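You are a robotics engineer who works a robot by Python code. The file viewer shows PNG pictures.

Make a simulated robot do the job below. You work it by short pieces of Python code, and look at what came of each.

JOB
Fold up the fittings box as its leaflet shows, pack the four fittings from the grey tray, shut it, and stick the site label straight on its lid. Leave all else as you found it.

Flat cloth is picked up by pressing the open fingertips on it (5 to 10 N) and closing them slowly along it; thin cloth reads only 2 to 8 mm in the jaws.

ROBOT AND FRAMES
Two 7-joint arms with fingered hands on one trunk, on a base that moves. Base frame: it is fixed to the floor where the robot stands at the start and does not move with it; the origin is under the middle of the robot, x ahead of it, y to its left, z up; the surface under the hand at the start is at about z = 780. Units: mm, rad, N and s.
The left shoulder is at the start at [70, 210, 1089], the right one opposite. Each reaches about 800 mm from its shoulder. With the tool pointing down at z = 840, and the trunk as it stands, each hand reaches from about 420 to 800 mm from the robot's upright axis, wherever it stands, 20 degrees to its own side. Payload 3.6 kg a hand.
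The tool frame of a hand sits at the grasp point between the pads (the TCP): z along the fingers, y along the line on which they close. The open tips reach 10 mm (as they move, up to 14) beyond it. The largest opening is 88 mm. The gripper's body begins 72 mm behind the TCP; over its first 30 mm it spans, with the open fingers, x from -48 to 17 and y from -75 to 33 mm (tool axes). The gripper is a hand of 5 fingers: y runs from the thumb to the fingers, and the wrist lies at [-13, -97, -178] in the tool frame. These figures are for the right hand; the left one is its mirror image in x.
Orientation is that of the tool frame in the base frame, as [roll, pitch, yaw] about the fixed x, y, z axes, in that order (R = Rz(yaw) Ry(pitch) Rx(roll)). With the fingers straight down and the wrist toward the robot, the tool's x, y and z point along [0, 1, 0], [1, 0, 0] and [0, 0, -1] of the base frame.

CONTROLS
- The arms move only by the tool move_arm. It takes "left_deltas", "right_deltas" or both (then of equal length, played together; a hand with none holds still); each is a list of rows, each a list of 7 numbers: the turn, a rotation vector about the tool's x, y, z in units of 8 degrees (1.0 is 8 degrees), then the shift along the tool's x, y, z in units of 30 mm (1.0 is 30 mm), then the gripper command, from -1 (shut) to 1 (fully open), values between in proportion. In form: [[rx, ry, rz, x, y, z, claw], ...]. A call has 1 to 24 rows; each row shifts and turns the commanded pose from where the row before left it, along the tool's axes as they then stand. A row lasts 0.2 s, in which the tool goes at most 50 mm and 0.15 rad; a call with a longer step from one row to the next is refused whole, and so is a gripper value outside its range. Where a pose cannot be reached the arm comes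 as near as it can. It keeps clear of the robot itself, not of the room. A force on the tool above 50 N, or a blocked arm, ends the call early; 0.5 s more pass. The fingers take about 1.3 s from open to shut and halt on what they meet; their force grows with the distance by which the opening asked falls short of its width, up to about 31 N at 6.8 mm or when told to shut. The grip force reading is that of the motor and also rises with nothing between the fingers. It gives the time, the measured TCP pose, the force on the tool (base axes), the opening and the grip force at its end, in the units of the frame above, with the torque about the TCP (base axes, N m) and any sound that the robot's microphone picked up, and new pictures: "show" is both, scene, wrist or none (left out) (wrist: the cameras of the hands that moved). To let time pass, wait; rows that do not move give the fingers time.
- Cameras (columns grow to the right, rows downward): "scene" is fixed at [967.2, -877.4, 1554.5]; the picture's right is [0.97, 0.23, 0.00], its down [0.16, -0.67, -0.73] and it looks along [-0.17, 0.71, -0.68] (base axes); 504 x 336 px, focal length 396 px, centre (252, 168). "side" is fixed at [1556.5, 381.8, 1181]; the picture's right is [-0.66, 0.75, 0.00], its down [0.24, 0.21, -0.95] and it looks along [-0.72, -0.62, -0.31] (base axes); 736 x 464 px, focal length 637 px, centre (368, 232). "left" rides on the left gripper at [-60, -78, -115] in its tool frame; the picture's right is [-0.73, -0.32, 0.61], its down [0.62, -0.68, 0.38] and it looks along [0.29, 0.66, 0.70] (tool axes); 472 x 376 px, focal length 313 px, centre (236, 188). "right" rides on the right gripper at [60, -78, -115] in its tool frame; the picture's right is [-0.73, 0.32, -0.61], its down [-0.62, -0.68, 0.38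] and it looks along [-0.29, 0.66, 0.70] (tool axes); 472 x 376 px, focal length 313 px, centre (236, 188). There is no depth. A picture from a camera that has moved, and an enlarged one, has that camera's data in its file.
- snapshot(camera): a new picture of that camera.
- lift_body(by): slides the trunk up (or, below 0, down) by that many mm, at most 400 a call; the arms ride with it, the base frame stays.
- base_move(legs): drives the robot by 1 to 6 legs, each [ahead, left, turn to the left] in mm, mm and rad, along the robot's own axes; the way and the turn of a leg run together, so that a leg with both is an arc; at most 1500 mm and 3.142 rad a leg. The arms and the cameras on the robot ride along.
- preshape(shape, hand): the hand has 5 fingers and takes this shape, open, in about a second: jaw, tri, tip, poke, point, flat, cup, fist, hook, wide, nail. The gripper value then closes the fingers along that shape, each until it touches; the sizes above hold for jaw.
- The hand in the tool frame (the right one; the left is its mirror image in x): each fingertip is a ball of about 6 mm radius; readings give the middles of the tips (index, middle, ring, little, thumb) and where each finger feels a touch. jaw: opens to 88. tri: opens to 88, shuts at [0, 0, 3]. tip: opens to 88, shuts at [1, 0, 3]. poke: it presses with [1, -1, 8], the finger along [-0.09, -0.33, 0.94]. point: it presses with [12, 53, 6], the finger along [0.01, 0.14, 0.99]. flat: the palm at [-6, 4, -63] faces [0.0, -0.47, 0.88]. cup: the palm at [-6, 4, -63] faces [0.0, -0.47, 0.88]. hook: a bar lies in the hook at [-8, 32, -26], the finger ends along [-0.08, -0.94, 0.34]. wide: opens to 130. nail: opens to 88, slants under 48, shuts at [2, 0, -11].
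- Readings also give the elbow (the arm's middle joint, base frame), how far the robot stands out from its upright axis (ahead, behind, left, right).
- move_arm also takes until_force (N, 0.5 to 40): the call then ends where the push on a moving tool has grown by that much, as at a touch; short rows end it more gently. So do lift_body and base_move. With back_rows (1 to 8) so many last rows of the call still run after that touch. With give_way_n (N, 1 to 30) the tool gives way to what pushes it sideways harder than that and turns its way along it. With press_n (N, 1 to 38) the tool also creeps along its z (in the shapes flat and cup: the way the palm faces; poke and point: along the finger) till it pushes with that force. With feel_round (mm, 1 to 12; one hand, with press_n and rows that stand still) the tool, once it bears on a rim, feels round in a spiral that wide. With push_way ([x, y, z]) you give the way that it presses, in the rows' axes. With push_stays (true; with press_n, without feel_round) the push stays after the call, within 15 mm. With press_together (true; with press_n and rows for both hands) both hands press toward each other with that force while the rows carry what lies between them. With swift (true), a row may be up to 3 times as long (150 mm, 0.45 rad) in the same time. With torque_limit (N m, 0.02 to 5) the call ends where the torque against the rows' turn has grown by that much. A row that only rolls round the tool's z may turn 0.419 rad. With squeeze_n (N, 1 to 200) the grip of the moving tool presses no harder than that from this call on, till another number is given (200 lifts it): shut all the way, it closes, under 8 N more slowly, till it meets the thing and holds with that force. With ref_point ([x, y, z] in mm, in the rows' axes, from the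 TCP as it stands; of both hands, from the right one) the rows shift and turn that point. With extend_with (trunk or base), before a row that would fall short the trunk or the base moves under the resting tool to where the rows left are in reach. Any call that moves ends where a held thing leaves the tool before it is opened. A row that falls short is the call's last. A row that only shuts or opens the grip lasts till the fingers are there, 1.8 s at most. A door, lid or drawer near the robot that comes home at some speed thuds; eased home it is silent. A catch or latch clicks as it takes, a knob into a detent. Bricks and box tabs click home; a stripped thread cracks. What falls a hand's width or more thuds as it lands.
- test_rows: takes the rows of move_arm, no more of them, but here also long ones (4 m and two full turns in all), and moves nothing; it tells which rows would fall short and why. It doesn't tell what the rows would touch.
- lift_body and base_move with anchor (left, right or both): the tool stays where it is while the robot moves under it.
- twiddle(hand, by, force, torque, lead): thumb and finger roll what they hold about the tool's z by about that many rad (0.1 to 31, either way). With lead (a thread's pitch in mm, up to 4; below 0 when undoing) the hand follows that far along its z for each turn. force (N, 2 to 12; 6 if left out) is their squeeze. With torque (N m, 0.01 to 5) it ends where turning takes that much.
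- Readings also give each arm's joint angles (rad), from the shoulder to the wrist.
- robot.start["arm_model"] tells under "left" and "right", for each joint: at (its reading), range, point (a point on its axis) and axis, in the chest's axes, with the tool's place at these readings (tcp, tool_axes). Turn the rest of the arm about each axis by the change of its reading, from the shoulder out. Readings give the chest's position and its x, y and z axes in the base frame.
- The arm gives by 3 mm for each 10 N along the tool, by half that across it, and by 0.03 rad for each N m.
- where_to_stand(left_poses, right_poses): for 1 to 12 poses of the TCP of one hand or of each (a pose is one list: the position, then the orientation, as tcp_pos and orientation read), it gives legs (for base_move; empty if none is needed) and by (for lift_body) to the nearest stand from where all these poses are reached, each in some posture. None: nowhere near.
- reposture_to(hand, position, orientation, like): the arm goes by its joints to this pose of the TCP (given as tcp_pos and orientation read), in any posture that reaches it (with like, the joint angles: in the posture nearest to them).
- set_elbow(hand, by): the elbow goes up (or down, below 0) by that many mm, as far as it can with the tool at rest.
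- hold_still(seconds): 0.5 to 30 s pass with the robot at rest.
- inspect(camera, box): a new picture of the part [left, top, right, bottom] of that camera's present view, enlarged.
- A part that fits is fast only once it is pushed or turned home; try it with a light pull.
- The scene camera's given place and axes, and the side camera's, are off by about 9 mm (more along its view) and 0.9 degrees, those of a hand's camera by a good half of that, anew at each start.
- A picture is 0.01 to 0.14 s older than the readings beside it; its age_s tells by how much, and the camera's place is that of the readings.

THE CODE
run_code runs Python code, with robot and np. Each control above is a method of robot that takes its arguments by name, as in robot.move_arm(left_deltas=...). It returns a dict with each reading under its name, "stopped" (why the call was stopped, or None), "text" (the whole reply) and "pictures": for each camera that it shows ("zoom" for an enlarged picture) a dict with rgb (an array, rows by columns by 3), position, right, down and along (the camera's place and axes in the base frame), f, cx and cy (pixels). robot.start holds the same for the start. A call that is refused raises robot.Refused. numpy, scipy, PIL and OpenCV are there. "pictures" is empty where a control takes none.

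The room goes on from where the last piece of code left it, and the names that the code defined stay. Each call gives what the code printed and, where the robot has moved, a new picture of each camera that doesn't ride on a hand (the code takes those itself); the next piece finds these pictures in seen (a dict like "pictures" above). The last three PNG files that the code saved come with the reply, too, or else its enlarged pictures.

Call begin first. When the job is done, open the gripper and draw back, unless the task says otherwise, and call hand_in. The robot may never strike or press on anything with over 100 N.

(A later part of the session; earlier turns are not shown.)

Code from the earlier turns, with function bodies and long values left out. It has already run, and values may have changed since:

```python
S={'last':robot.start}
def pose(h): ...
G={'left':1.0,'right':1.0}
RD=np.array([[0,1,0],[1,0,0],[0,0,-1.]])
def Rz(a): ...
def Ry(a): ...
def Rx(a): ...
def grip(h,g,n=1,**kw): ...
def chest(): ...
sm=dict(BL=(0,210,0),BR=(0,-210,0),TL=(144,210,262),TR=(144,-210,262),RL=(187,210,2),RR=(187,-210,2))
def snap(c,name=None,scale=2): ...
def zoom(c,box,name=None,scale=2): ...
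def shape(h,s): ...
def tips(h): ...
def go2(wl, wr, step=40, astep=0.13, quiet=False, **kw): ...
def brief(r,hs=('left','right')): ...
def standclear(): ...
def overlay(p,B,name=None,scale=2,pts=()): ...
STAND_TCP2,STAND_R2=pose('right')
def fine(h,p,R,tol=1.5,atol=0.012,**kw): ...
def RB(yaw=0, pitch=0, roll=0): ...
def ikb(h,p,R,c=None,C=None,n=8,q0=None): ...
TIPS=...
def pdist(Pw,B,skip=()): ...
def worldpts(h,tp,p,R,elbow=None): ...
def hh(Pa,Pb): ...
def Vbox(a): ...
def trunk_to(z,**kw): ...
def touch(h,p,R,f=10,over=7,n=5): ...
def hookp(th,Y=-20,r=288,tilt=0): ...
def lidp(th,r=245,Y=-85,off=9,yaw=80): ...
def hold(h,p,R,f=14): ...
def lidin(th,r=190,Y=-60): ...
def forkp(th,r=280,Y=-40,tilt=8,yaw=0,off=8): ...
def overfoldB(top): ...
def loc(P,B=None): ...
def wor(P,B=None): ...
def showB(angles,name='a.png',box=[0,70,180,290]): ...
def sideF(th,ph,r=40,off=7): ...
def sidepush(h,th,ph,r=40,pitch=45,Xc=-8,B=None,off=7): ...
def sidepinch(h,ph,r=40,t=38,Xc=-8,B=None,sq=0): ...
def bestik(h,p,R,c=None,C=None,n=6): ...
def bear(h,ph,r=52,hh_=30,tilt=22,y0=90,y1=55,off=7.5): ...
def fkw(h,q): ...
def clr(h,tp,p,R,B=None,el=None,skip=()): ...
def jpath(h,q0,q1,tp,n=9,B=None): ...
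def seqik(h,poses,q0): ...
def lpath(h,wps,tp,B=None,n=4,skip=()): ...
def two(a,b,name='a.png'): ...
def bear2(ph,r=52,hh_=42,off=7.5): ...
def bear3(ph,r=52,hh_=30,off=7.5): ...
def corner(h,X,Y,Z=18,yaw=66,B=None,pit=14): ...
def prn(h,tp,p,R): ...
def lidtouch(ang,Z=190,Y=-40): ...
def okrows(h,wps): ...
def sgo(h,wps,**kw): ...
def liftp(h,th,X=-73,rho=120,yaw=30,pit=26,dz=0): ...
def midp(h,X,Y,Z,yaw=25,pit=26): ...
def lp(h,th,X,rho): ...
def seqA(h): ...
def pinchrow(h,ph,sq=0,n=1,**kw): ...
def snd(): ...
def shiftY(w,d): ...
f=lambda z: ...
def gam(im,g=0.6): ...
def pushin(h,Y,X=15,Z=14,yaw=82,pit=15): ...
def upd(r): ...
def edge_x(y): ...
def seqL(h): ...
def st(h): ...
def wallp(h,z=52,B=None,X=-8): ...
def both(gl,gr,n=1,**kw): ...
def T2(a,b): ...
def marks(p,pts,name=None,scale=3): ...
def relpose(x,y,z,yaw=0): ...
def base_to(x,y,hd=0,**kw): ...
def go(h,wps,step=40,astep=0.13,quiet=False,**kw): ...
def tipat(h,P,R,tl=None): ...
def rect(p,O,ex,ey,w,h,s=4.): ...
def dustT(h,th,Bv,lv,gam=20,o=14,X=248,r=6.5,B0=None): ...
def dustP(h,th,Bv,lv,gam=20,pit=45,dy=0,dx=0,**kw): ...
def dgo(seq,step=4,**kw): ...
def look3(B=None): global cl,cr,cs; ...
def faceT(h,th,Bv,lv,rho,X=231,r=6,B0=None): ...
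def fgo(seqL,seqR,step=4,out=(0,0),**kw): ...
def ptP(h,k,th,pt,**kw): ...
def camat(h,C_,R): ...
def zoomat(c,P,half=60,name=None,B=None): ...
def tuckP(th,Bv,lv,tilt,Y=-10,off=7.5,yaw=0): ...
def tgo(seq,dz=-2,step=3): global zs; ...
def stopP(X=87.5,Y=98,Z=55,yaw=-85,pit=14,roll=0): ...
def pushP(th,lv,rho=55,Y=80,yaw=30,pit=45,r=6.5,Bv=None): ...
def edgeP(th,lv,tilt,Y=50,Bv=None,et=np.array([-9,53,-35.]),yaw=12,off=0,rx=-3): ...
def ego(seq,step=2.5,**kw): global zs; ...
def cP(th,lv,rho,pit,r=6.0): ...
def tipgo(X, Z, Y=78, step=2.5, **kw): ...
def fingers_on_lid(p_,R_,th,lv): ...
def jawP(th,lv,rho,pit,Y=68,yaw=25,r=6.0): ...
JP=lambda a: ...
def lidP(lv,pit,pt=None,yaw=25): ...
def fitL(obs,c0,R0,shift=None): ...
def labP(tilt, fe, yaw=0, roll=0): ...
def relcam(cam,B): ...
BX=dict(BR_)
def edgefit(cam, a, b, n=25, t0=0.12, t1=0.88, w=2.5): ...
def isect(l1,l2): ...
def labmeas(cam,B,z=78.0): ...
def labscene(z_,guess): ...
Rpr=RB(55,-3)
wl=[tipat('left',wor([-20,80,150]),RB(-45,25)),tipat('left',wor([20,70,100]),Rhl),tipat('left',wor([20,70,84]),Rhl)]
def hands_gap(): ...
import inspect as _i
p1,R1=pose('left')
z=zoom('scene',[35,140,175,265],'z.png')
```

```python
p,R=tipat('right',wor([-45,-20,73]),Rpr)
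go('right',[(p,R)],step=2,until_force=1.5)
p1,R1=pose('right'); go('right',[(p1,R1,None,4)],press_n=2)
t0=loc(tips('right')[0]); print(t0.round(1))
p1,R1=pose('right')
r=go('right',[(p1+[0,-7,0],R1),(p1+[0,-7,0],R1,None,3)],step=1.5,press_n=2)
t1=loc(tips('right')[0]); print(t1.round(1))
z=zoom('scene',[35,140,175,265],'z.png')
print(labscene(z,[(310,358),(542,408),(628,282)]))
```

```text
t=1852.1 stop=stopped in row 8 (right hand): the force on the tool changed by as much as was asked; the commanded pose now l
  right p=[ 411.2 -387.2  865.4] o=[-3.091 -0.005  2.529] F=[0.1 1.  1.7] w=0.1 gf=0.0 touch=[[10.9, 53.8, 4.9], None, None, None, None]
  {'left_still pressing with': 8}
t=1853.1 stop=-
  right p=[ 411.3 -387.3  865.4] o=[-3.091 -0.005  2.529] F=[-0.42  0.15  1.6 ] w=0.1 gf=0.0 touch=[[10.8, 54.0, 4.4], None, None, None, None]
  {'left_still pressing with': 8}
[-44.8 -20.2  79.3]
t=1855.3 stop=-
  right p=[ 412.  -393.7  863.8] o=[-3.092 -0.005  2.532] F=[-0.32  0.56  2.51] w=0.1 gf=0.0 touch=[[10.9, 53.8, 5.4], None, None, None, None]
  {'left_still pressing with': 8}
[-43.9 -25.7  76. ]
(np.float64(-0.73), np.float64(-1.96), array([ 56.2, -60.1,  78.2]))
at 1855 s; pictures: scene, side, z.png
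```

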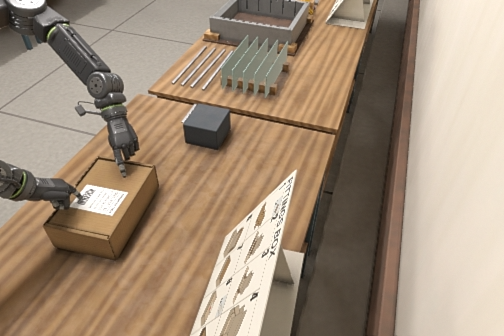

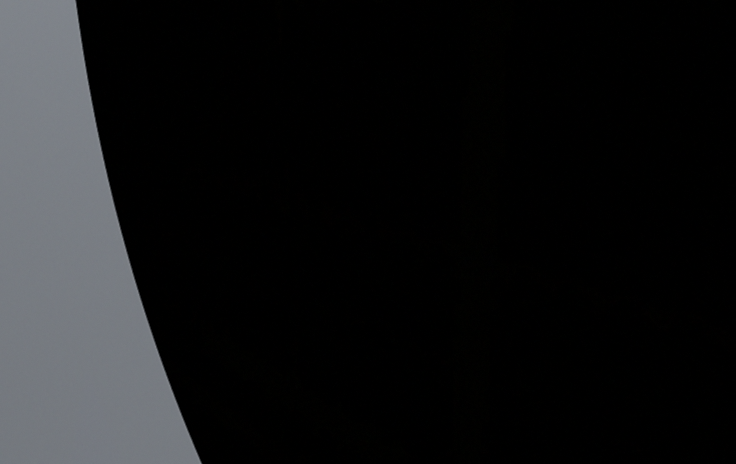

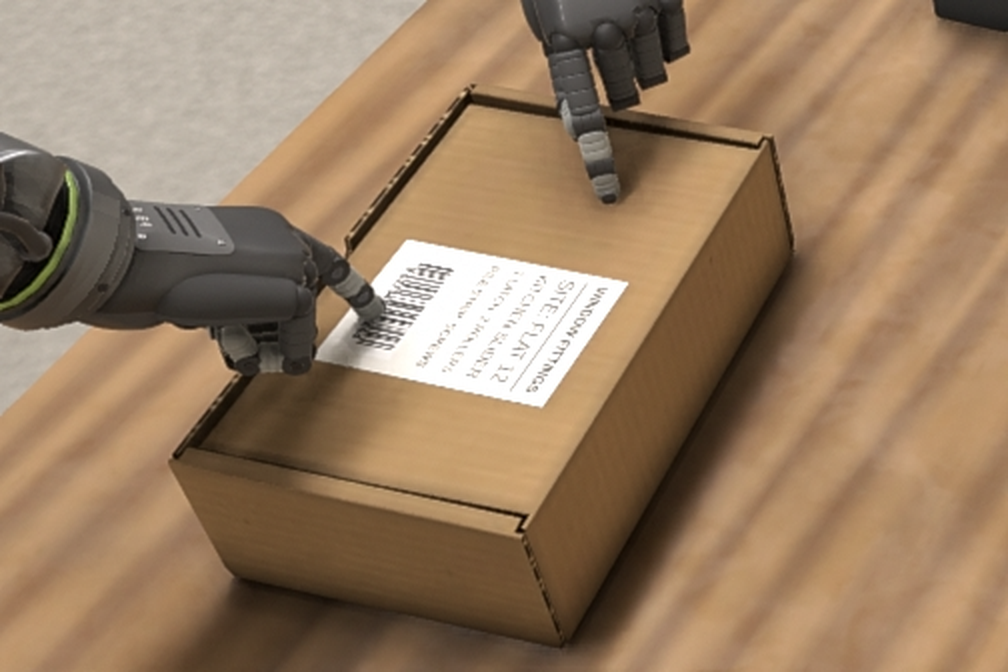

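```python
p1,R1=pose('right')
r=go('right',[(p1+[0,-12,0],R1)],step=1.5,press_n=2)
t1=loc(tips('right')[0]); print(t1.round(1))
z=zoom('scene',[35,140,175,265],'z.png')
print(labscene(z,[(310,358),(542,408),(628,282)]))
```

```text
t=1857.2 stop=-
  right p=[ 411.8 -404.7  865.2] o=[-3.094 -0.004  2.533] F=[0.7 1.2 3. ] w=80.5 gf=0.0 touch=[[10.3, 55.5, 4.4], None, None, None, None]
  {'left_still pressing with': 8}
[-45.5 -37.5  78.9]
(np.float64(-0.69), np.float64(-1.95), array([ 56.2, -60.1,  78.2]))
at 1857 s; pictures: scene, side, z.png
```

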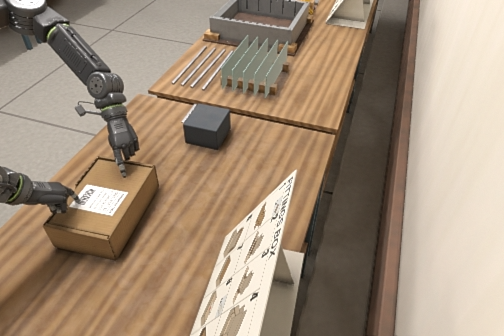

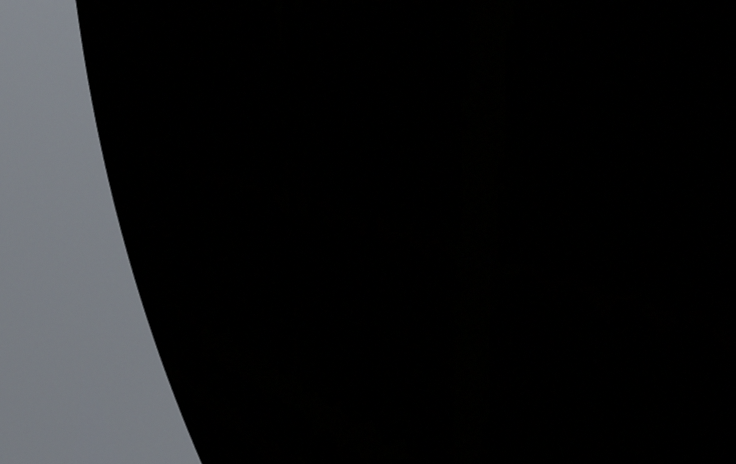

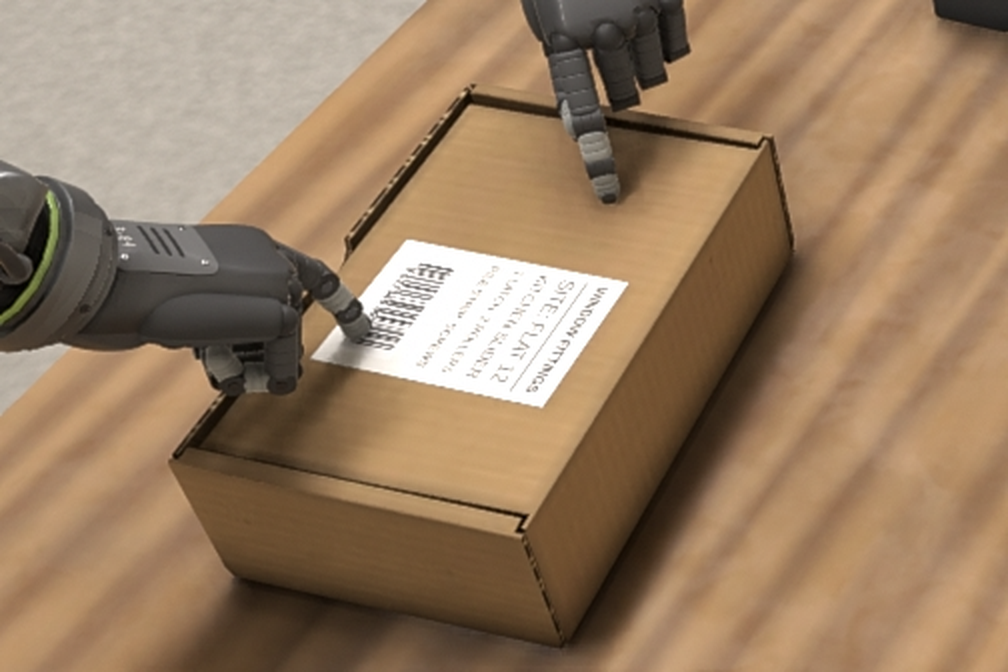

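```python
p1,R1=pose('right'); go('right',[(p1+[0,0,12],R1)],step=4,quiet=True); sgo('right',[(p1+[-20,-40,90],R1)],step=25)
p1,R1=pose('left'); go('left',[(p1+[0,0,15],R1)],step=4,quiet=True); sgo('left',[(wl[0][0]+[0,0,20],wl[0][1]),(np.array([308,-190,990.]),RB(-20,50))],step=25)
z=zoom('scene',[35,140,175,265],'z.png')
print(labscene(z,[(310,358),(542,408),(628,282)]))
```

```text
t=1860.2 stop=-
  right p=[ 390.3 -442.2  955.8] o=[-3.096 -0.001  2.528] F=[0.4 0.  0.2] w=0.0 gf=0.0
  {'left_still pressing with': 8}
t=1864.7 stop=-
  left p=[ 306.  -190.1  992.3] o=[ 2.272 -0.004  1.222] F=[-0.5 -0.6  0.2] w=0.0 gf=0.0
(np.float64(-0.79), np.float64(-2.06), array([ 56.2, -60.2,  78.2]))
at 1865 s; pictures: scene, side, z.png
```

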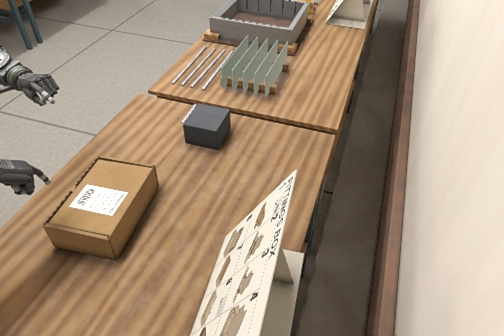

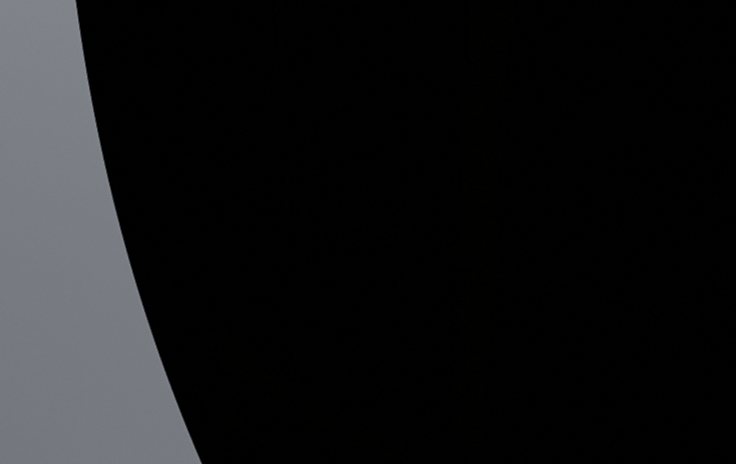

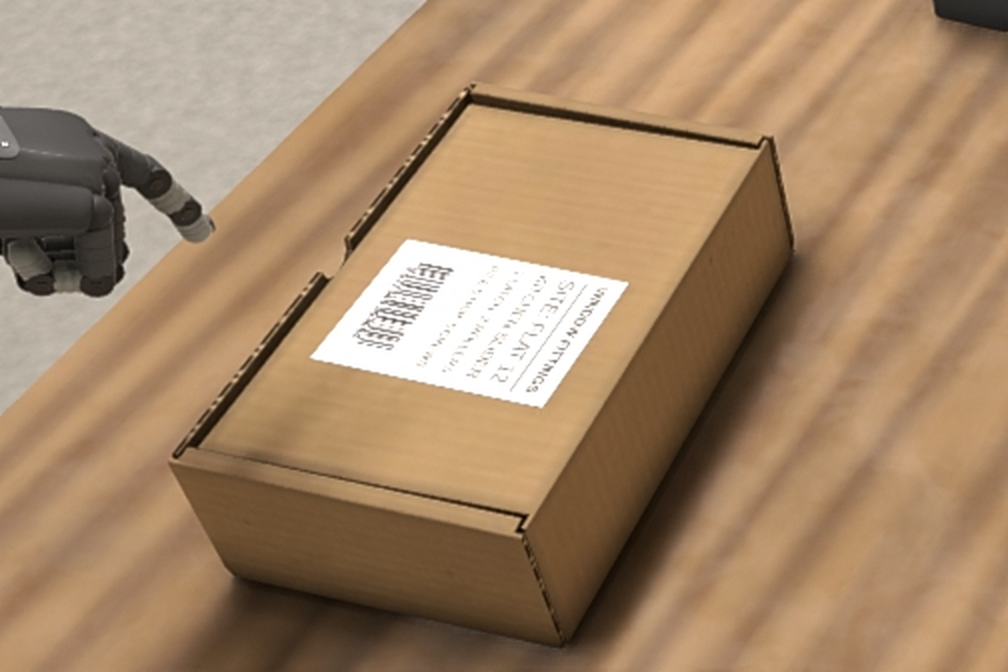

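```python
shape('right','jaw')
p1,R1=pose('right')
Rps=Rz(-3)@Rx(18)@RD
sgo('right',[(np.array([400,-600,980.]),Rps)],step=30)
base_to(-70,-250)
print(S['last']['robot x, y, heading'])
P0=np.array([477,-472,828.]); P1=np.array([477,-306,828.])
wps=[(P0+[0,-15,110],Rps),(P0,Rps),(P1,Rps)]
print(okrows('right',wps)); print(list(TIPS.keys()))
lpath('right',wps[:2],'jaw' if 'jaw' in TIPS else list(TIPS)[0])
print(pose('right')[0],S['last']['right_elbow'],S['last']['right_joint angles'])
```

```text
t=1868.3 stop=-
  right p=[ 401.  -601.5  979.7] o=[-3.135 -0.32   1.512] F=[0.3 0.  0. ] w=86.6 gf=0.1
base None [-67.9, -248.9, -0.001]
[-67.9, -248.9, -0.001]
(True, 'every row is in reach\nright fingertips at the last pose, as now bent (base frame): [[526.0, -304.0, 827.0], [526.0, -317.0, 822.0], [526.0, -332.0, 820.0], [523.0, -349.0, 831.0], [427.0, -303.0, 827.0]]')
['jaw', 'jawshut', 'point', 'poke', 'flat', 'hook', 'wide', 'nail']
[('SR', 79, 4, 145), ('SR', 20, 4, 35)]
[ 433.4 -394.9  981.3] [169.7, -702.3, 1150.1] [1.115, 1.011, -1.306, 2.131, 0.785, -1.087, 1.37]
at 1870 s; pictures: scene, side
```

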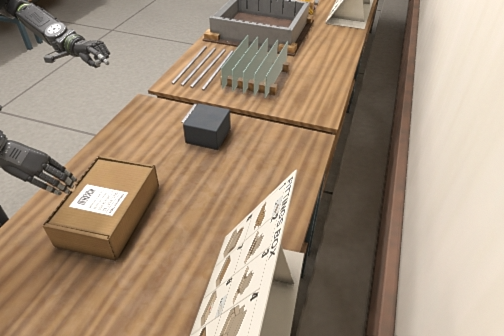

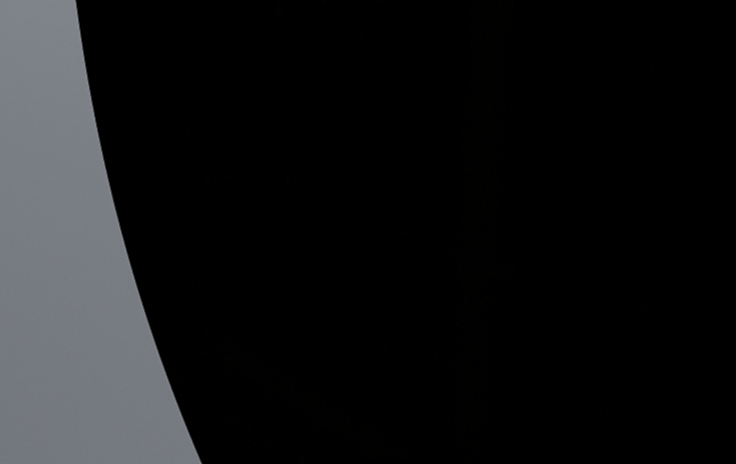

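```python
sgo('right',wps[:2],step=20)
fine('right',P0,Rps)
r=go('right',[(P0+[0,90,0],Rps)],step=5,until_force=8)
z=zoom('scene',[20,100,260,280],'z.png')
```

```text
t=1873.3 stop=-
  right p=[ 477.9 -472.8  827.2] o=[-3.135 -0.321  1.517] F=[-0.5  0.1  0.4] w=86.6 gf=0.0
t=1877.6 stop=-
  right p=[ 476.8 -384.3  827.8] o=[ 3.136 -0.31   1.517] F=[ 0.7 -1.6 -0.5] w=86.5 gf=0.1 touch=[[10.2, 49.0, 3.8], None, None, None, [6.6, -51.4, 2.6]]
at 1878 s; pictures: scene, side, z.png
```

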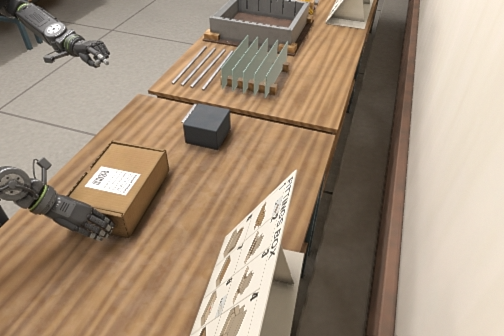

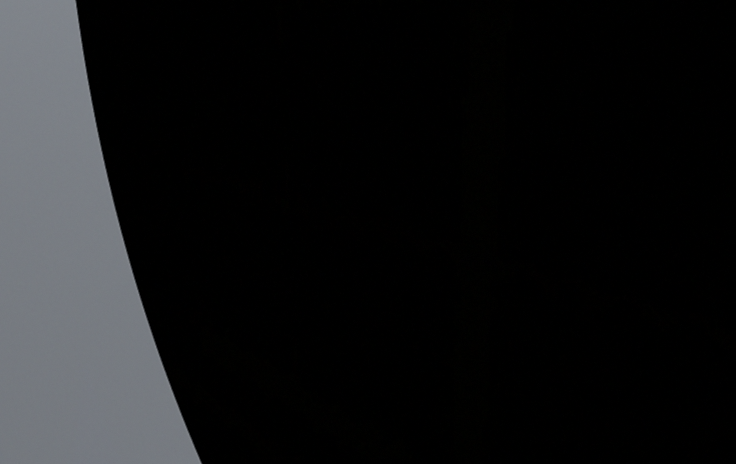

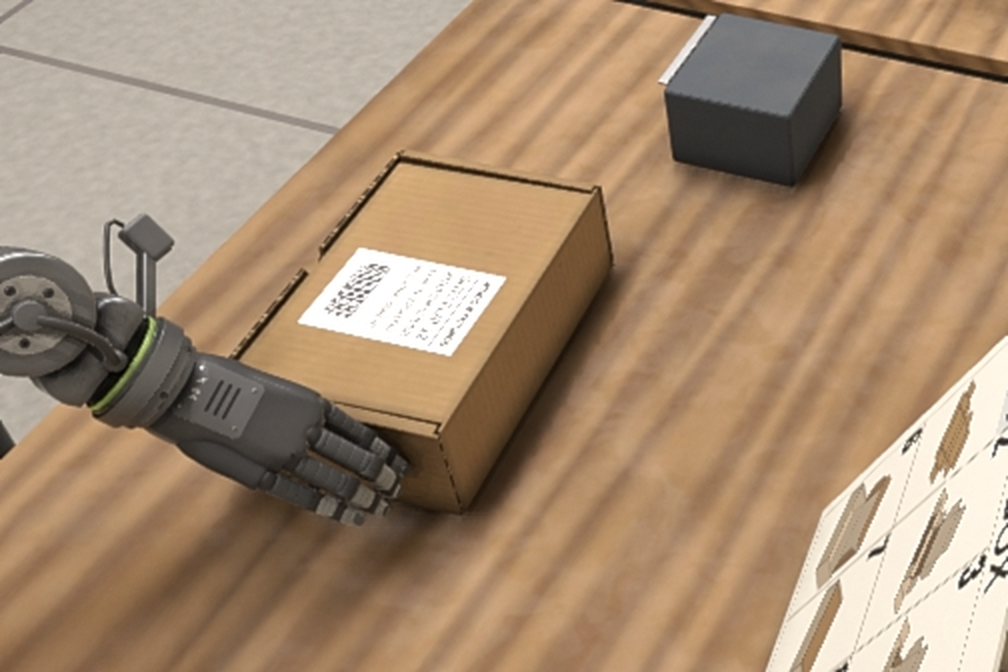

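```python
r=go('right',[(P1+[0,-2,0],Rps)],step=5,until_force=8)
tp=tips('right'); print(tp.round(1))
p1,R1=pose('right'); sgo('right',[(p1+[0,-25,0],Rps),(p1+[-10,-45,120],Rps)],step=20)
BX['y']=float((tp[0][1]+tp[4][1])/2+6+124); print(BX['y'])
z=zoom('scene',[20,80,290,260],'z.png'); overlay(z,BX,'o.png')
```

```text
t=1881.4 stop=-
  right p=[ 477.4 -308.4  826.6] o=[ 3.136 -0.31   1.52 ] F=[-0.4 -1.  -0.6] w=85.2 gf=0.0 touch=[[9.8, 48.8, 4.1], None, None, None, [5.9, -51.5, 3.2]]
[[ 526.4 -306.3  826.9]
 [ 526.8 -318.8  821.2]
 [ 525.6 -333.7  820. ]
 [ 523.5 -350.   831.4]
 [ 428.  -305.   825.7]]
t=1883.8 stop=-
  right p=[ 467.9 -351.3  946.6] o=[-3.134 -0.316  1.515] F=[0.5 0.6 0.1] w=85.8 gf=0.0
-175.6062817077883
at 1884 s; pictures: scene, side, z.png, o.png
```

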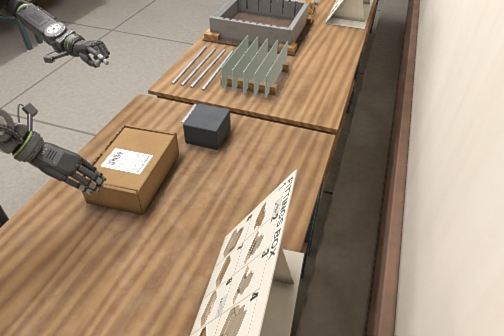

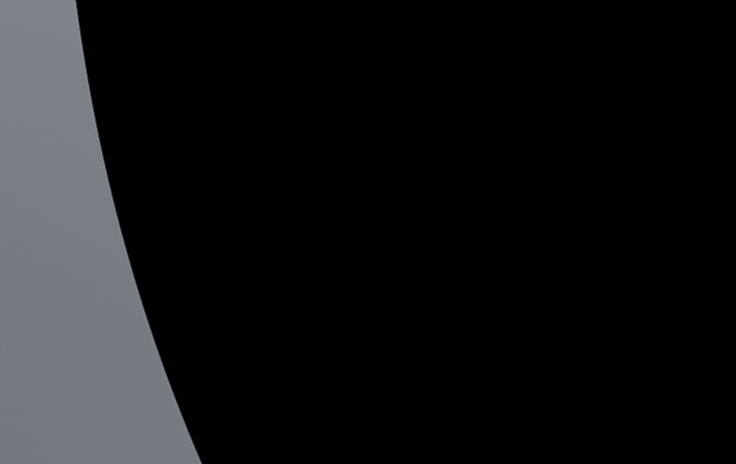

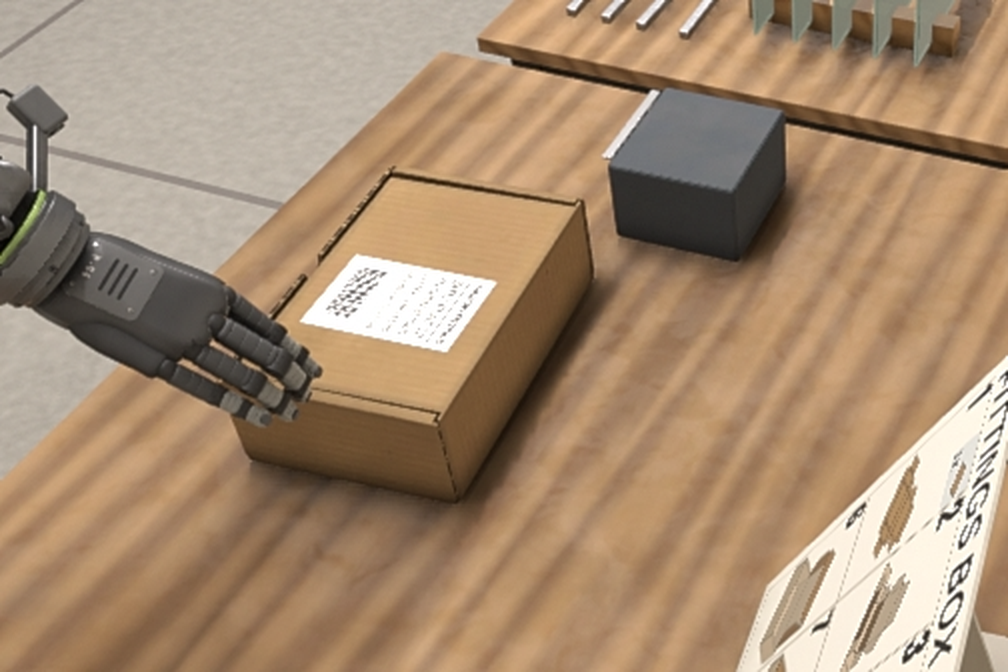

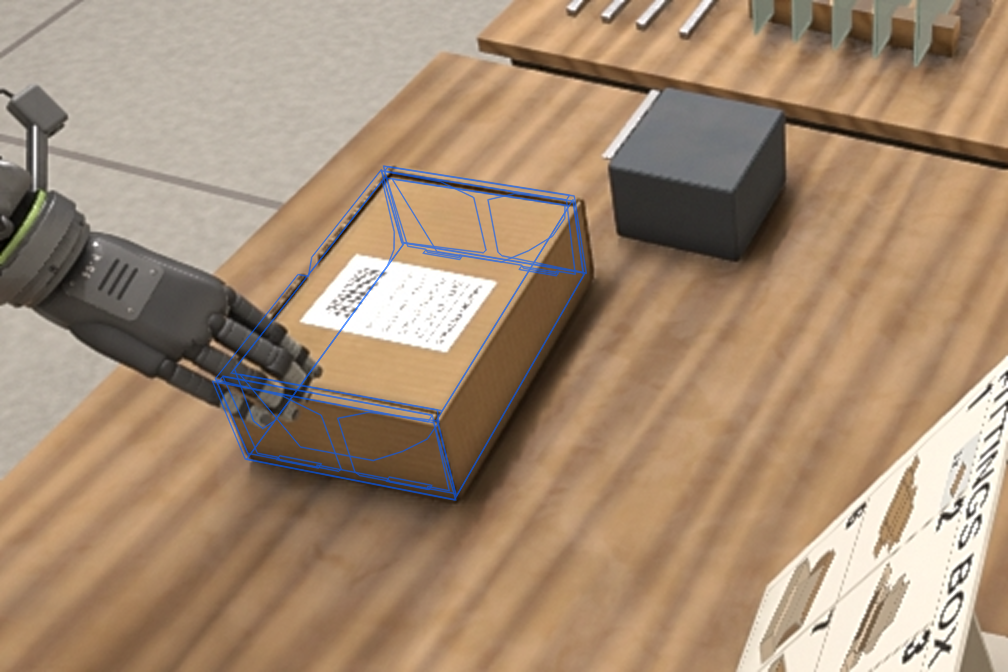

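```python
BX['x']=479.5; BX['yaw']=-1.0
shape('right','point'); grip('right',-1,3) if False else None
print(tips('right').round(0), G)
RR=Rz(22)@Ry(-30)@RD; RL=Rz(-22)@Ry(-30)@RD
yc=-175.5
def pw(h,x,z=822): return tipat(h,[x,yc+(75 if h=='left' else -75),z],RL if h=='left' else RR)
c,C=chest()
for h in('left','right'):
    for x in (370,520,655):
        p,R=pw(h,x); cc=c+np.array([-25,74,0])
        r=ikb(h,p,R,cc,C,n=1); print(h,x,r[0][0],r[0][1],r[0][2].round(2),r[0][3].round(0),prn(h,'point',p,R),clr(h,'point',p,R,dict(BX,x=x+86+5)))
```

```text
[[ 524. -343.  952.]
 [ 460. -372.  986.]
 [ 458. -386.  987.]
 [ 458. -397.  986.]
 [ 496. -345.  972.]] {'left': 1.0, 'right': 1.0}
left 370 0.0 0.44 [ 0.17  0.79 -1.09  1.96  2.43  0.66 -1.69] [ 28. 238. 996.] 169.0 ('F', 6, 0, 28)
left 520 0.0 0.29 [ 0.77  0.65 -1.49  1.49  2.57  0.52 -1.4 ] [ 159.  201. 1039.] 38.0 ('F', 6, 0, 28)
left 655 0.0 0.62 [ 0.88  0.25 -1.25  0.66  1.76  0.05 -0.69] [ 216.   86. 1039.] -16.0 ('F', 6, 0, 28)
right 370 0.0 0.56 [ 0.19  0.81 -1.11  1.96 -0.73 -0.65  1.48] [  30. -588. 1002.] 282.0 ('F', 3, 0, 28)
right 520 0.0 1.0 [ 0.5   0.6  -1.06  1.49 -0.4  -0.4   1.27] [ 115. -534.  996.] 240.0 ('F', 3, 0, 28)
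right 655 0.0 0.62 [ 0.84  0.24 -1.11  0.65  0.43  0.01  0.51] [ 211. -430. 1033.] 240.0 ('F', 3, 0, 28)
at 1885 s; pictures: scene, side
```

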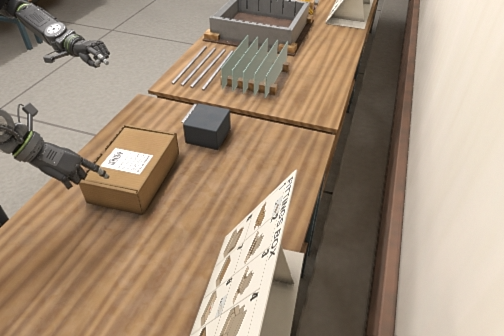

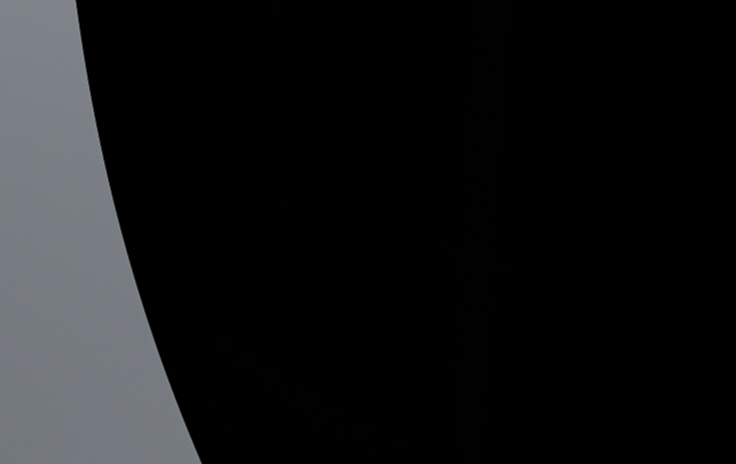

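```python
def pw(h,x,z=825): return tipat(h,[x,yc+(YL if h=='left' else -YR),z],RL if h=='left' else RR)
for YL,YR,yl,yr,pt in [(55,60,0,35,20),(60,65,-5,35,20),(50,55,0,40,15),(60,65,0,40,25)]:
    RR=Rz(yr)@Ry(-pt)@RD; RL=Rz(yl)@Ry(-pt)@RD
    a=worldpts('left','point',*pw('left',500)); b=worldpts('right','point',*pw('right',500))
    d=(np.linalg.norm(a[:,None,:3]-b[None,:,:3],axis=2)-a[:,None,3]-b[None,:,3]).min()
    print(YL,YR,yl,yr,pt,'hands',d.round(),'printer',[prn('left','point',*pw('left',x)) for x in (560,610,655)])
    for h in('left','right'):
        for x in (370,655):
            p,R=pw(h,x); r=ikb(h,p,R,cc,C,n=1); print('   ',h,x,r[0][0],r[0][1],r[0][2].round(2),r[0][3].round(0),clr(h,'point',p,R,dict(BX,x=x+86+5)))
```

```text
55 60 0 35 20 hands 79.0 printer [np.float64(61.0), np.float64(58.0), np.float64(58.0)]
    left 370 0.0 0.35 [-0.14  0.28 -0.71  2.02  2.52  1.03 -2.22] [-45. 103. 924.] ('F', 5, 0, 39)
    left 655 0.0 0.05 [ 0.69 -0.03 -0.57  0.82  2.81  0.6  -2.32] [ 190.   14. 1005.] ('F', 5, 0, 39)
    right 370 0.0 0.52 [ 0.33  0.87 -1.1   1.99 -0.05 -0.53  0.9 ] [  57. -601. 1024.] ('F', 3, 0, 39)
    right 655 0.0 0.21 [ 0.98  0.05 -0.64  0.25  1.66 -0.49 -1.31] [ 243. -382. 1074.] ('F', 3, 0, 39)
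60 65 -5 35 20 hands 104.0 printer [np.float64(50.0), np.float64(48.0), np.float64(48.0)]
    left 370 0.0 0.24 [-0.05  0.44 -0.8   2.04  2.62  1.02 -2.15] [-19. 148. 937.] ('F', 5, 0, 39)
    left 655 0.3 0.0 [ 0.62 -0.21 -0.02  0.84  2.86  0.49 -3.  ] [173. -26. 997.] ('F', 5, 0, 39)
    right 370 0.0 0.52 [ 0.33  0.88 -1.1   1.99 -0.05 -0.51  0.9 ] [  56. -604. 1026.] ('F', 3, 0, 39)
    right 655 0.0 0.22 [ 0.98  0.06 -0.61  0.25  1.63 -0.5  -1.31] [ 242. -385. 1073.] ('F', 3, 0, 39)
50 55 0 40 15 hands 80.0 printer [np.float64(65.0), np.float64(64.0), np.float64(64.0)]
    left 370 0.0 0.24 [-0.13  0.22 -0.67  2.04  2.62  1.11 -2.35] [-42.  86. 921.] ('F', 5, 0, 39)
    left 655 0.0 0.0 [ 0.71 -0.1  -0.4   0.79  2.86  0.67 -2.54] [ 193.   -5. 1011.] ('F', 5, 0, 39)
    right 370 0.0 0.53 [ 0.37  0.86 -1.05  1.98  0.3  -0.57  0.55] [  66. -598. 1025.] ('F', 1, 13, 39)
    right 655 8.8 0.16 [ 1.09  0.07 -1.35  0.19  2.28 -0.51 -1.29] [ 251. -376. 1089.] ('F', 1, 13, 39)
60 65 0 40 25 hands 108.0 printer [np.float64(57.0), np.float64(52.0), np.float64(52.0)]
    left 370 0.0 0.46 [-0.16  0.31 -0.73  1.98  2.39  0.95 -2.09] [-50. 113. 927.] ('F', 5, 0, 38)
    left 655 0.0 0.19 [ 0.68  0.02 -0.68  0.81  2.68  0.54 -2.09] [ 187.   25. 1001.] ('F', 5, 0, 38)
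    right 370 0.0 0.6 [ 0.23  0.87 -0.99  1.92  0.01 -0.31  0.74] [  40. -602. 1018.] ('SR', 3, 13, 38)
    right 655 11.1 0.16 [ 1.06  0.11 -1.6   0.19 -0.1   0.49  1.36] [ 242. -387. 1073.] ('SR', 3, 13, 38)
at 1885 s; pictures: none, as the robot has not moved
```

```python
YL,YR=55,60; RR=Rz(32)@Ry(-25)@RD; RL=Rz(0)@Ry(-25)@RD
p1,R1=pose('right'); sgo('right',[(p1+[-70,-30,10],R1)],step=25)
base_to(-90,-190)
wL=[pw('left',350,940),pw('left',368,825)]; wR=[pw('right',350,940),pw('right',368,825)]
print(okrows('left',wL)); print(okrows('right',wR))
lpath('left',wL,'point'); lpath('right',wR,'point')
```

```text
t=1886.7 stop=-
  right p=[ 394.6 -383.2  956.8] o=[-3.134 -0.318  1.514] F=[ 0.4 -0.9  0. ] w=80.8 gf=0.1
base None [-92.1, -187.8, 0.003]
(False, 'left hand would fall short: row 1 (row 1: joint 4 at its end (1 is at the shoulder); short by 110.0 mm and 0.314 rad; another posture of the arm reaches the last pose; with extend_with the robot looks for a place from which the rows are in reach)\nleft fingertips at the last pose, as now bent (base frame): [[368.0, -118.0, 825.0], [294.0, -99.0, 843.0], [290.0, -86.0, 847.0], [289.0, -76.0, 850.0], [334.0, -122.0, 833.0]]')
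(True, 'every row is in reach\nright fingertips at the last pose, as now bent (base frame): [[366.0, -235.0, 826.0], [315.0, -290.0, 845.0], [318.0, -303.0, 849.0], [323.0, -312.0, 851.0], [336.0, -250.0, 836.0]]')
[('F', 86, 0, 153), ('F', 26, 0, 38)]
[('F', 82, 0, 153), ('F', 24, 0, 38)]
at 1888 s; pictures: scene, side
```

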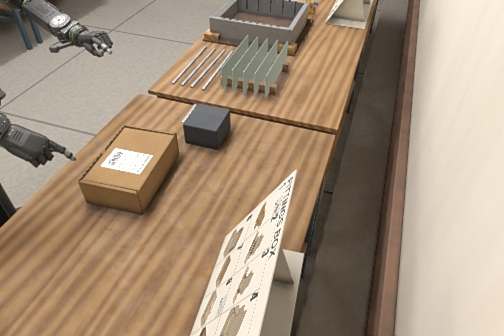

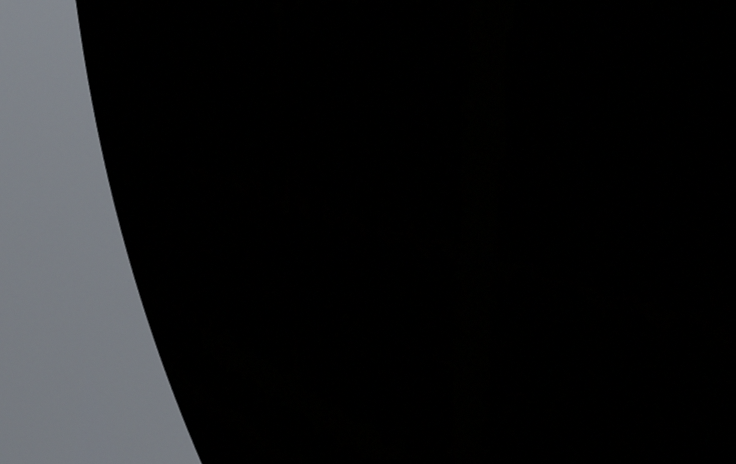

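```python
print(pose('left')[0],S['last']['left_joint angles'],S['last']['left_elbow'])
for pt in (25,35):
  RL=Rz(0)@Ry(-pt)@RD
  for w0 in ([390,-60,900],[370,-80,870],[400,0,900]):
    wL=[tipat('left',w0,RL),pw('left',368,825),pw('left',520,825)]
    print(pt,w0,okrows('left',wL)[1][:200]); lpath('left',wL[:2],'point')
```

```text
[315.   71.9 991.9] [-0.815, 0.929, 0.25, 2.379, 2.089, 0.157, -1.283] [-132.5, 271.6, 1079.4]
25 [390, -60, 900] every row is in reach
left fingertips at the last pose, as now bent (base frame): [[520.0, -117.0, 825.0], [446.0, -99.0, 844.0], [442.0, -86.0, 847.0], [441.0, -76.0, 850.0], [487.0, -122.0, 834.0]]
[('F', 33, 0, 113), ('F', 15, 0, 38)]
25 [370, -80, 870] every row is in reach
left fingertips at the last pose, as now bent (base frame): [[520.0, -117.0, 825.0], [446.0, -99.0, 844.0], [442.0, -86.0, 847.0], [441.0, -76.0, 850.0], [487.0, -122.0, 834.0]]
[('F', 25, 0, 83), ('F', 24, 0, 38)]
25 [400, 0, 900] every row is in reach
left fingertips at the last pose, as now bent (base frame): [[520.0, -118.0, 825.0], [446.0, -99.0, 844.0], [442.0, -86.0, 847.0], [441.0, -76.0, 850.0], [487.0, -122.0, 834.0]]
[('SL', 56, 0, 113), ('F', 10, 0, 38)]
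35 [390, -60, 900] every row is in reach
left fingertips at the last pose, as now bent (base frame): [[520.0, -117.0, 825.0], [444.0, -99.0, 831.0], [439.0, -86.0, 833.0], [438.0, -76.0, 836.0], [486.0, -122.0, 828.0]]
[('F', 33, 0, 99), ('F', 15, 0, 24)]
35 [370, -80, 870] every row is in reach
left fingertips at the last pose, as now bent (base frame): [[520.0, -118.0, 825.0], [444.0, -99.0, 831.0], [439.0, -86.0, 833.0], [438.0, -76.0, 836.0], [486.0, -122.0, 828.0]]
[('F', 25, 0, 69), ('F', 24, 0, 24)]
35 [400, 0, 900] every row is in reach
left fingertips at the last pose, as now bent (base frame): [[520.0, -117.0, 825.0], [444.0, -99.0, 831.0], [439.0, -86.0, 833.0], [438.0, -76.0, 836.0], [486.0, -122.0, 828.0]]
[('SL', 56, 0, 99), ('F', 10, 0, 24)]
at 1888 s; pictures: scene, side
```

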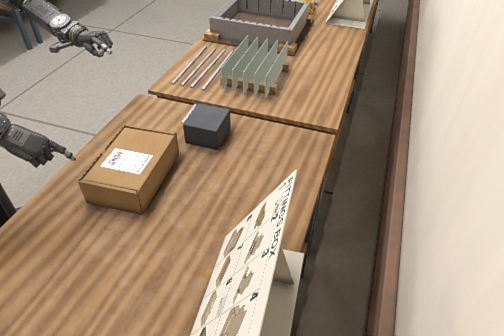

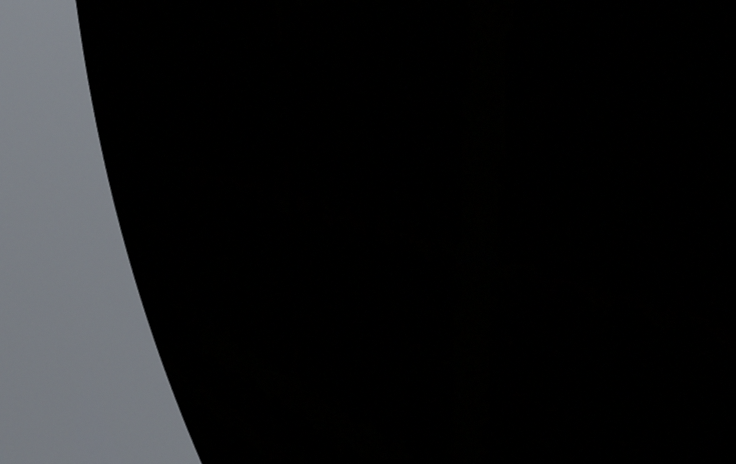

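```python
RL=Rz(0)@Ry(-25)@RD
sgo('right',wR,step=20)
sgo('left',[tipat('left',[370,-80,870],RL),pw('left',368,825)],step=20)
fine('left',*pw('left',380)); fine('right',*pw('right',380))
print(tips('left')[0].round(1),tips('right')[0].round(1),S['last']['left_elbow'])
r=go2([pw('left',520)],[pw('right',520)],step=5,until_force=8)
print(tips('left')[0].round(1),tips('right')[0].round(1),S['last']['left_elbow'])
z=zoom('scene',[20,80,290,260],'z.png')
```

```text
t=1891.4 stop=-
  right p=[ 332.  -270.   804.6] o=[ 2.709 -0.003  2.13 ] F=[0.  0.  0.3] w=80.8 gf=0.0
t=1895.0 stop=-
  left p=[ 319.3 -109.3  803. ] o=[2.702 0.001 1.567] F=[ 0.5  0.  -0.3] w=0.0 gf=0.1
[ 379.4 -119.7  824.2] [ 379.3 -236.2  825.9] [-18.1, 133.4, 937.1]
t=1904.0 stop=-
  left p=[ 469.4 -107.   800.4] o=[2.705 0.    1.575] F=[-1.   0.2  0. ] w=80.2 gf=0.1 touch=[[-8.3, 57.2, 4.6], None, None, None, None]
  right p=[ 482.6 -268.1  803.3] o=[ 2.702 -0.004  2.123] F=[0.3 0.1 1. ] w=80.8 gf=0.1
[ 516.5 -118.3  823. ] [ 516.3 -232.4  825.9] [83.2, 96.5, 942.3]
at 1904 s; pictures: scene, side, z.png
```

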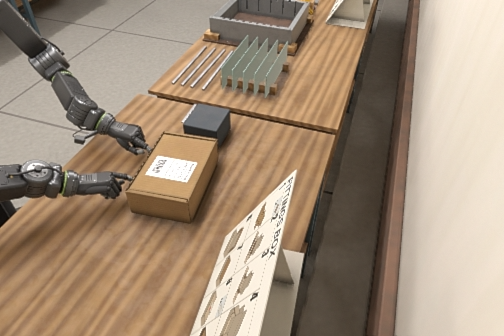

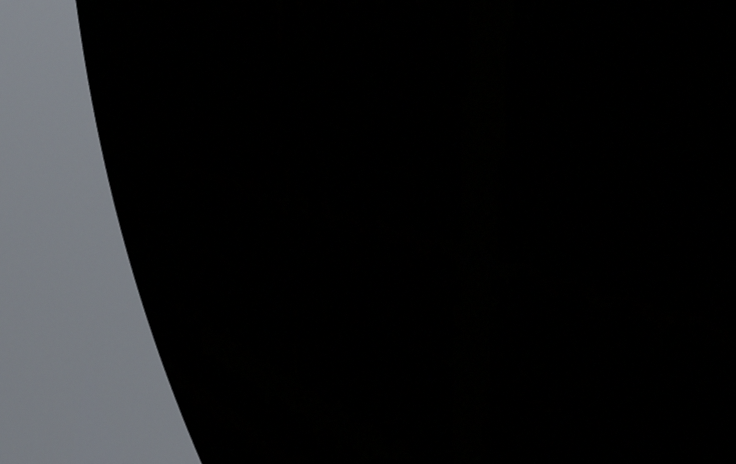

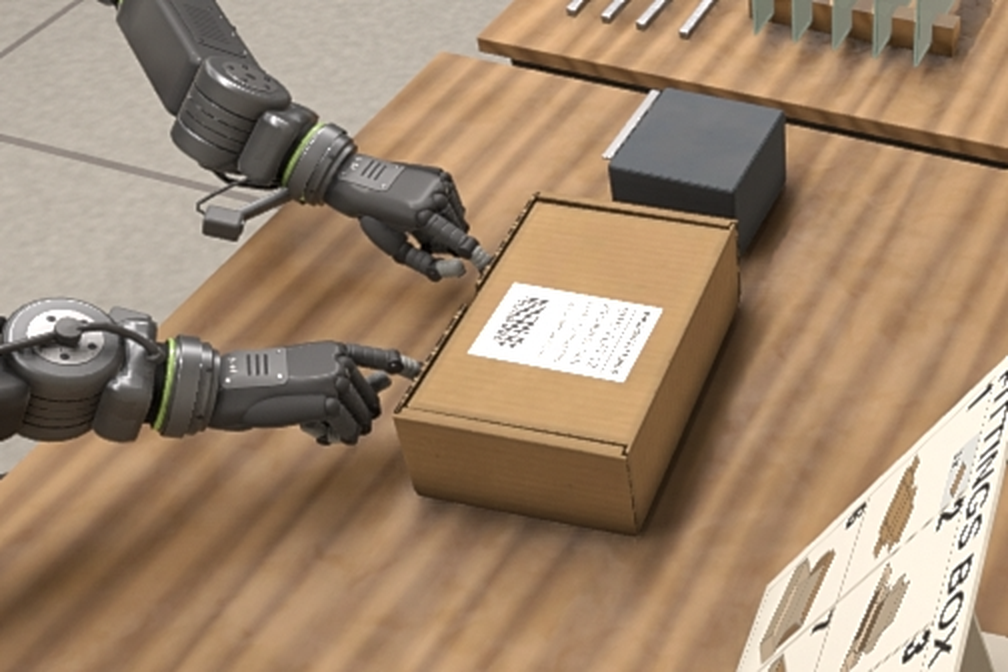

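```python
r=upd(robot.base_move(legs=[[130,0,0]],until_force=8)); print(r['stopped'],r['robot x, y, heading']); brief(r)
tl,tr=tips('left')[0],tips('right')[0]; print(tl.round(1),tr.round(1))
BX['x']=float((tl[0]+tr[0])/2+86); BX['yaw']=0
z=zoom('scene',[80,80,350,260],'z.png'); overlay(z,BX,'o.png')
```

```text
None [39.8, -185.3, -0.0]
t=1909.4 stop=-
  left p=[ 600.3 -107.2  801.3] o=[ 2.705 -0.002  1.577] F=[-0.3 -0.7 -0.6] w=0.0 gf=0.0
  right p=[ 612.3 -268.6  803.6] o=[ 2.704 -0.004  2.125] F=[-0.4 -0.8  0. ] w=0.0 gf=0.1
[ 648.1 -118.8  822.3] [ 646.  -232.8  826.1]
at 1909 s; pictures: scene, side, z.png, o.png
```

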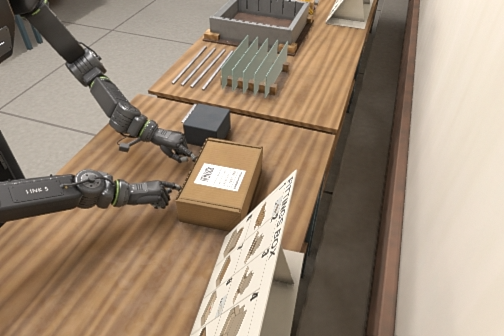

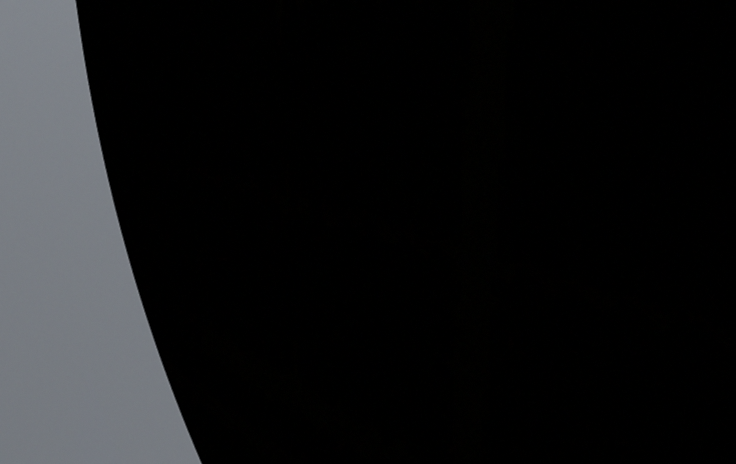

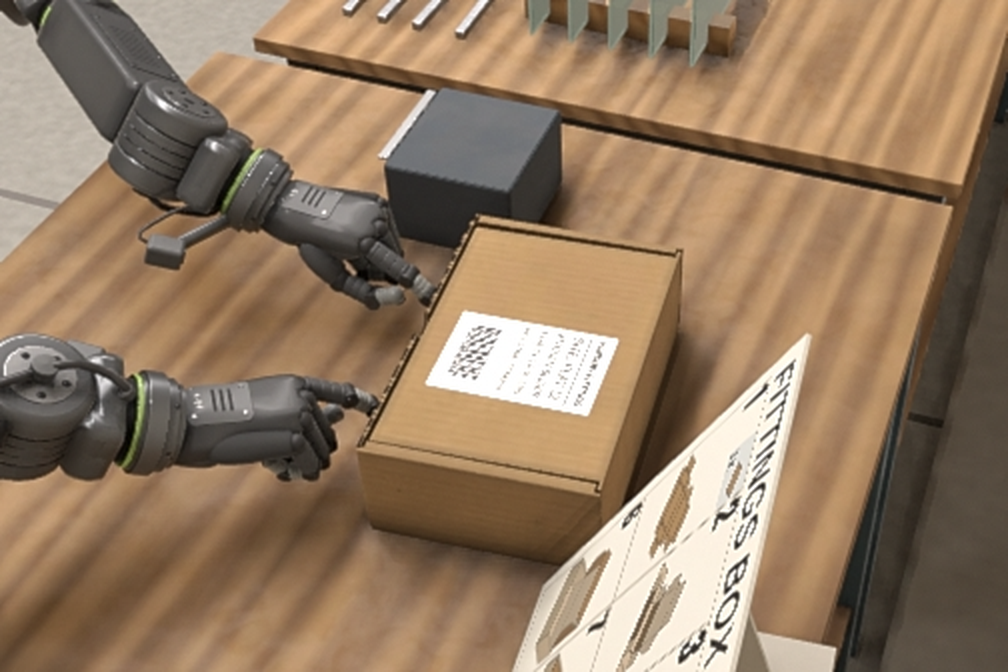

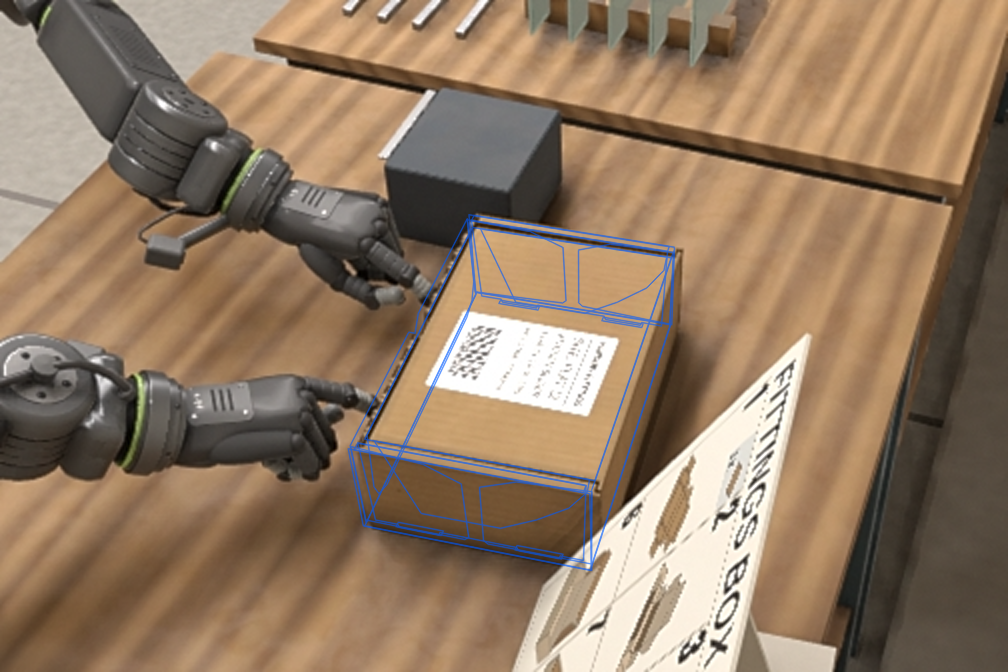

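```python
BX['x']=738.5; BX['y']=-176.5
go2([pw('left',600,830)],[pw('right',600,830)],step=15)
wl_=[tipat('left',[560,-90,930],RL),(np.array([450,70,1010.]),Rz(-15)@Ry(-45)@RD)]
print(okrows('left',wl_)[1][:200]); print([prn('left','point',*w) for w in wl_])
sgo('left',wl_,step=25)
shape('left','jaw')
sgo('right',[tipat('right',[580,-280,930],RR),(np.array([560,-400,1090.]),RD)],step=25)
shape('right','jaw')
print(S['last']['right_joint angles'],S['last']['right_elbow'],S['last']['left_elbow'])
print(sm); print(STAND_TCP2); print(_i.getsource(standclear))
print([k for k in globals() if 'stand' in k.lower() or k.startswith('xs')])
```

```text
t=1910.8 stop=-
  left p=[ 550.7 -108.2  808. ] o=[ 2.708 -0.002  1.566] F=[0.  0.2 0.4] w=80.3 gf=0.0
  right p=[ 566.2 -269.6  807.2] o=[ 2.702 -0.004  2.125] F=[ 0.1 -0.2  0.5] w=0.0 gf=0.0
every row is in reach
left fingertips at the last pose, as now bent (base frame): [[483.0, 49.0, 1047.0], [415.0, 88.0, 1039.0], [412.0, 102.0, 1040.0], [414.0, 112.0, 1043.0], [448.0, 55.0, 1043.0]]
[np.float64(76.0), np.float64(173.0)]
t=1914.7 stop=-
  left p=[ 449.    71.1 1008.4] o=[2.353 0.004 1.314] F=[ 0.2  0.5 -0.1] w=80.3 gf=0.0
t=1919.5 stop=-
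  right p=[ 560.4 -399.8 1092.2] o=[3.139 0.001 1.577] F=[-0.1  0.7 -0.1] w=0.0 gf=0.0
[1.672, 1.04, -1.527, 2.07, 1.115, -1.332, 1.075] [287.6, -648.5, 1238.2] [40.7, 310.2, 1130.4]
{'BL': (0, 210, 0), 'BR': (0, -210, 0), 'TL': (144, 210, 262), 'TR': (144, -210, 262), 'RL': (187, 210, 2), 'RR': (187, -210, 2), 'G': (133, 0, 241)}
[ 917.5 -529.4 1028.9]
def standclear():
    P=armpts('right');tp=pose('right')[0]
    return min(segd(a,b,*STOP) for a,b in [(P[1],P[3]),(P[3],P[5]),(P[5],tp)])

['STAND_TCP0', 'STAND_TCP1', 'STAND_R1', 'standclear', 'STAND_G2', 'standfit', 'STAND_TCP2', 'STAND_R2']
at 1920 s; pictures: scene, side
```

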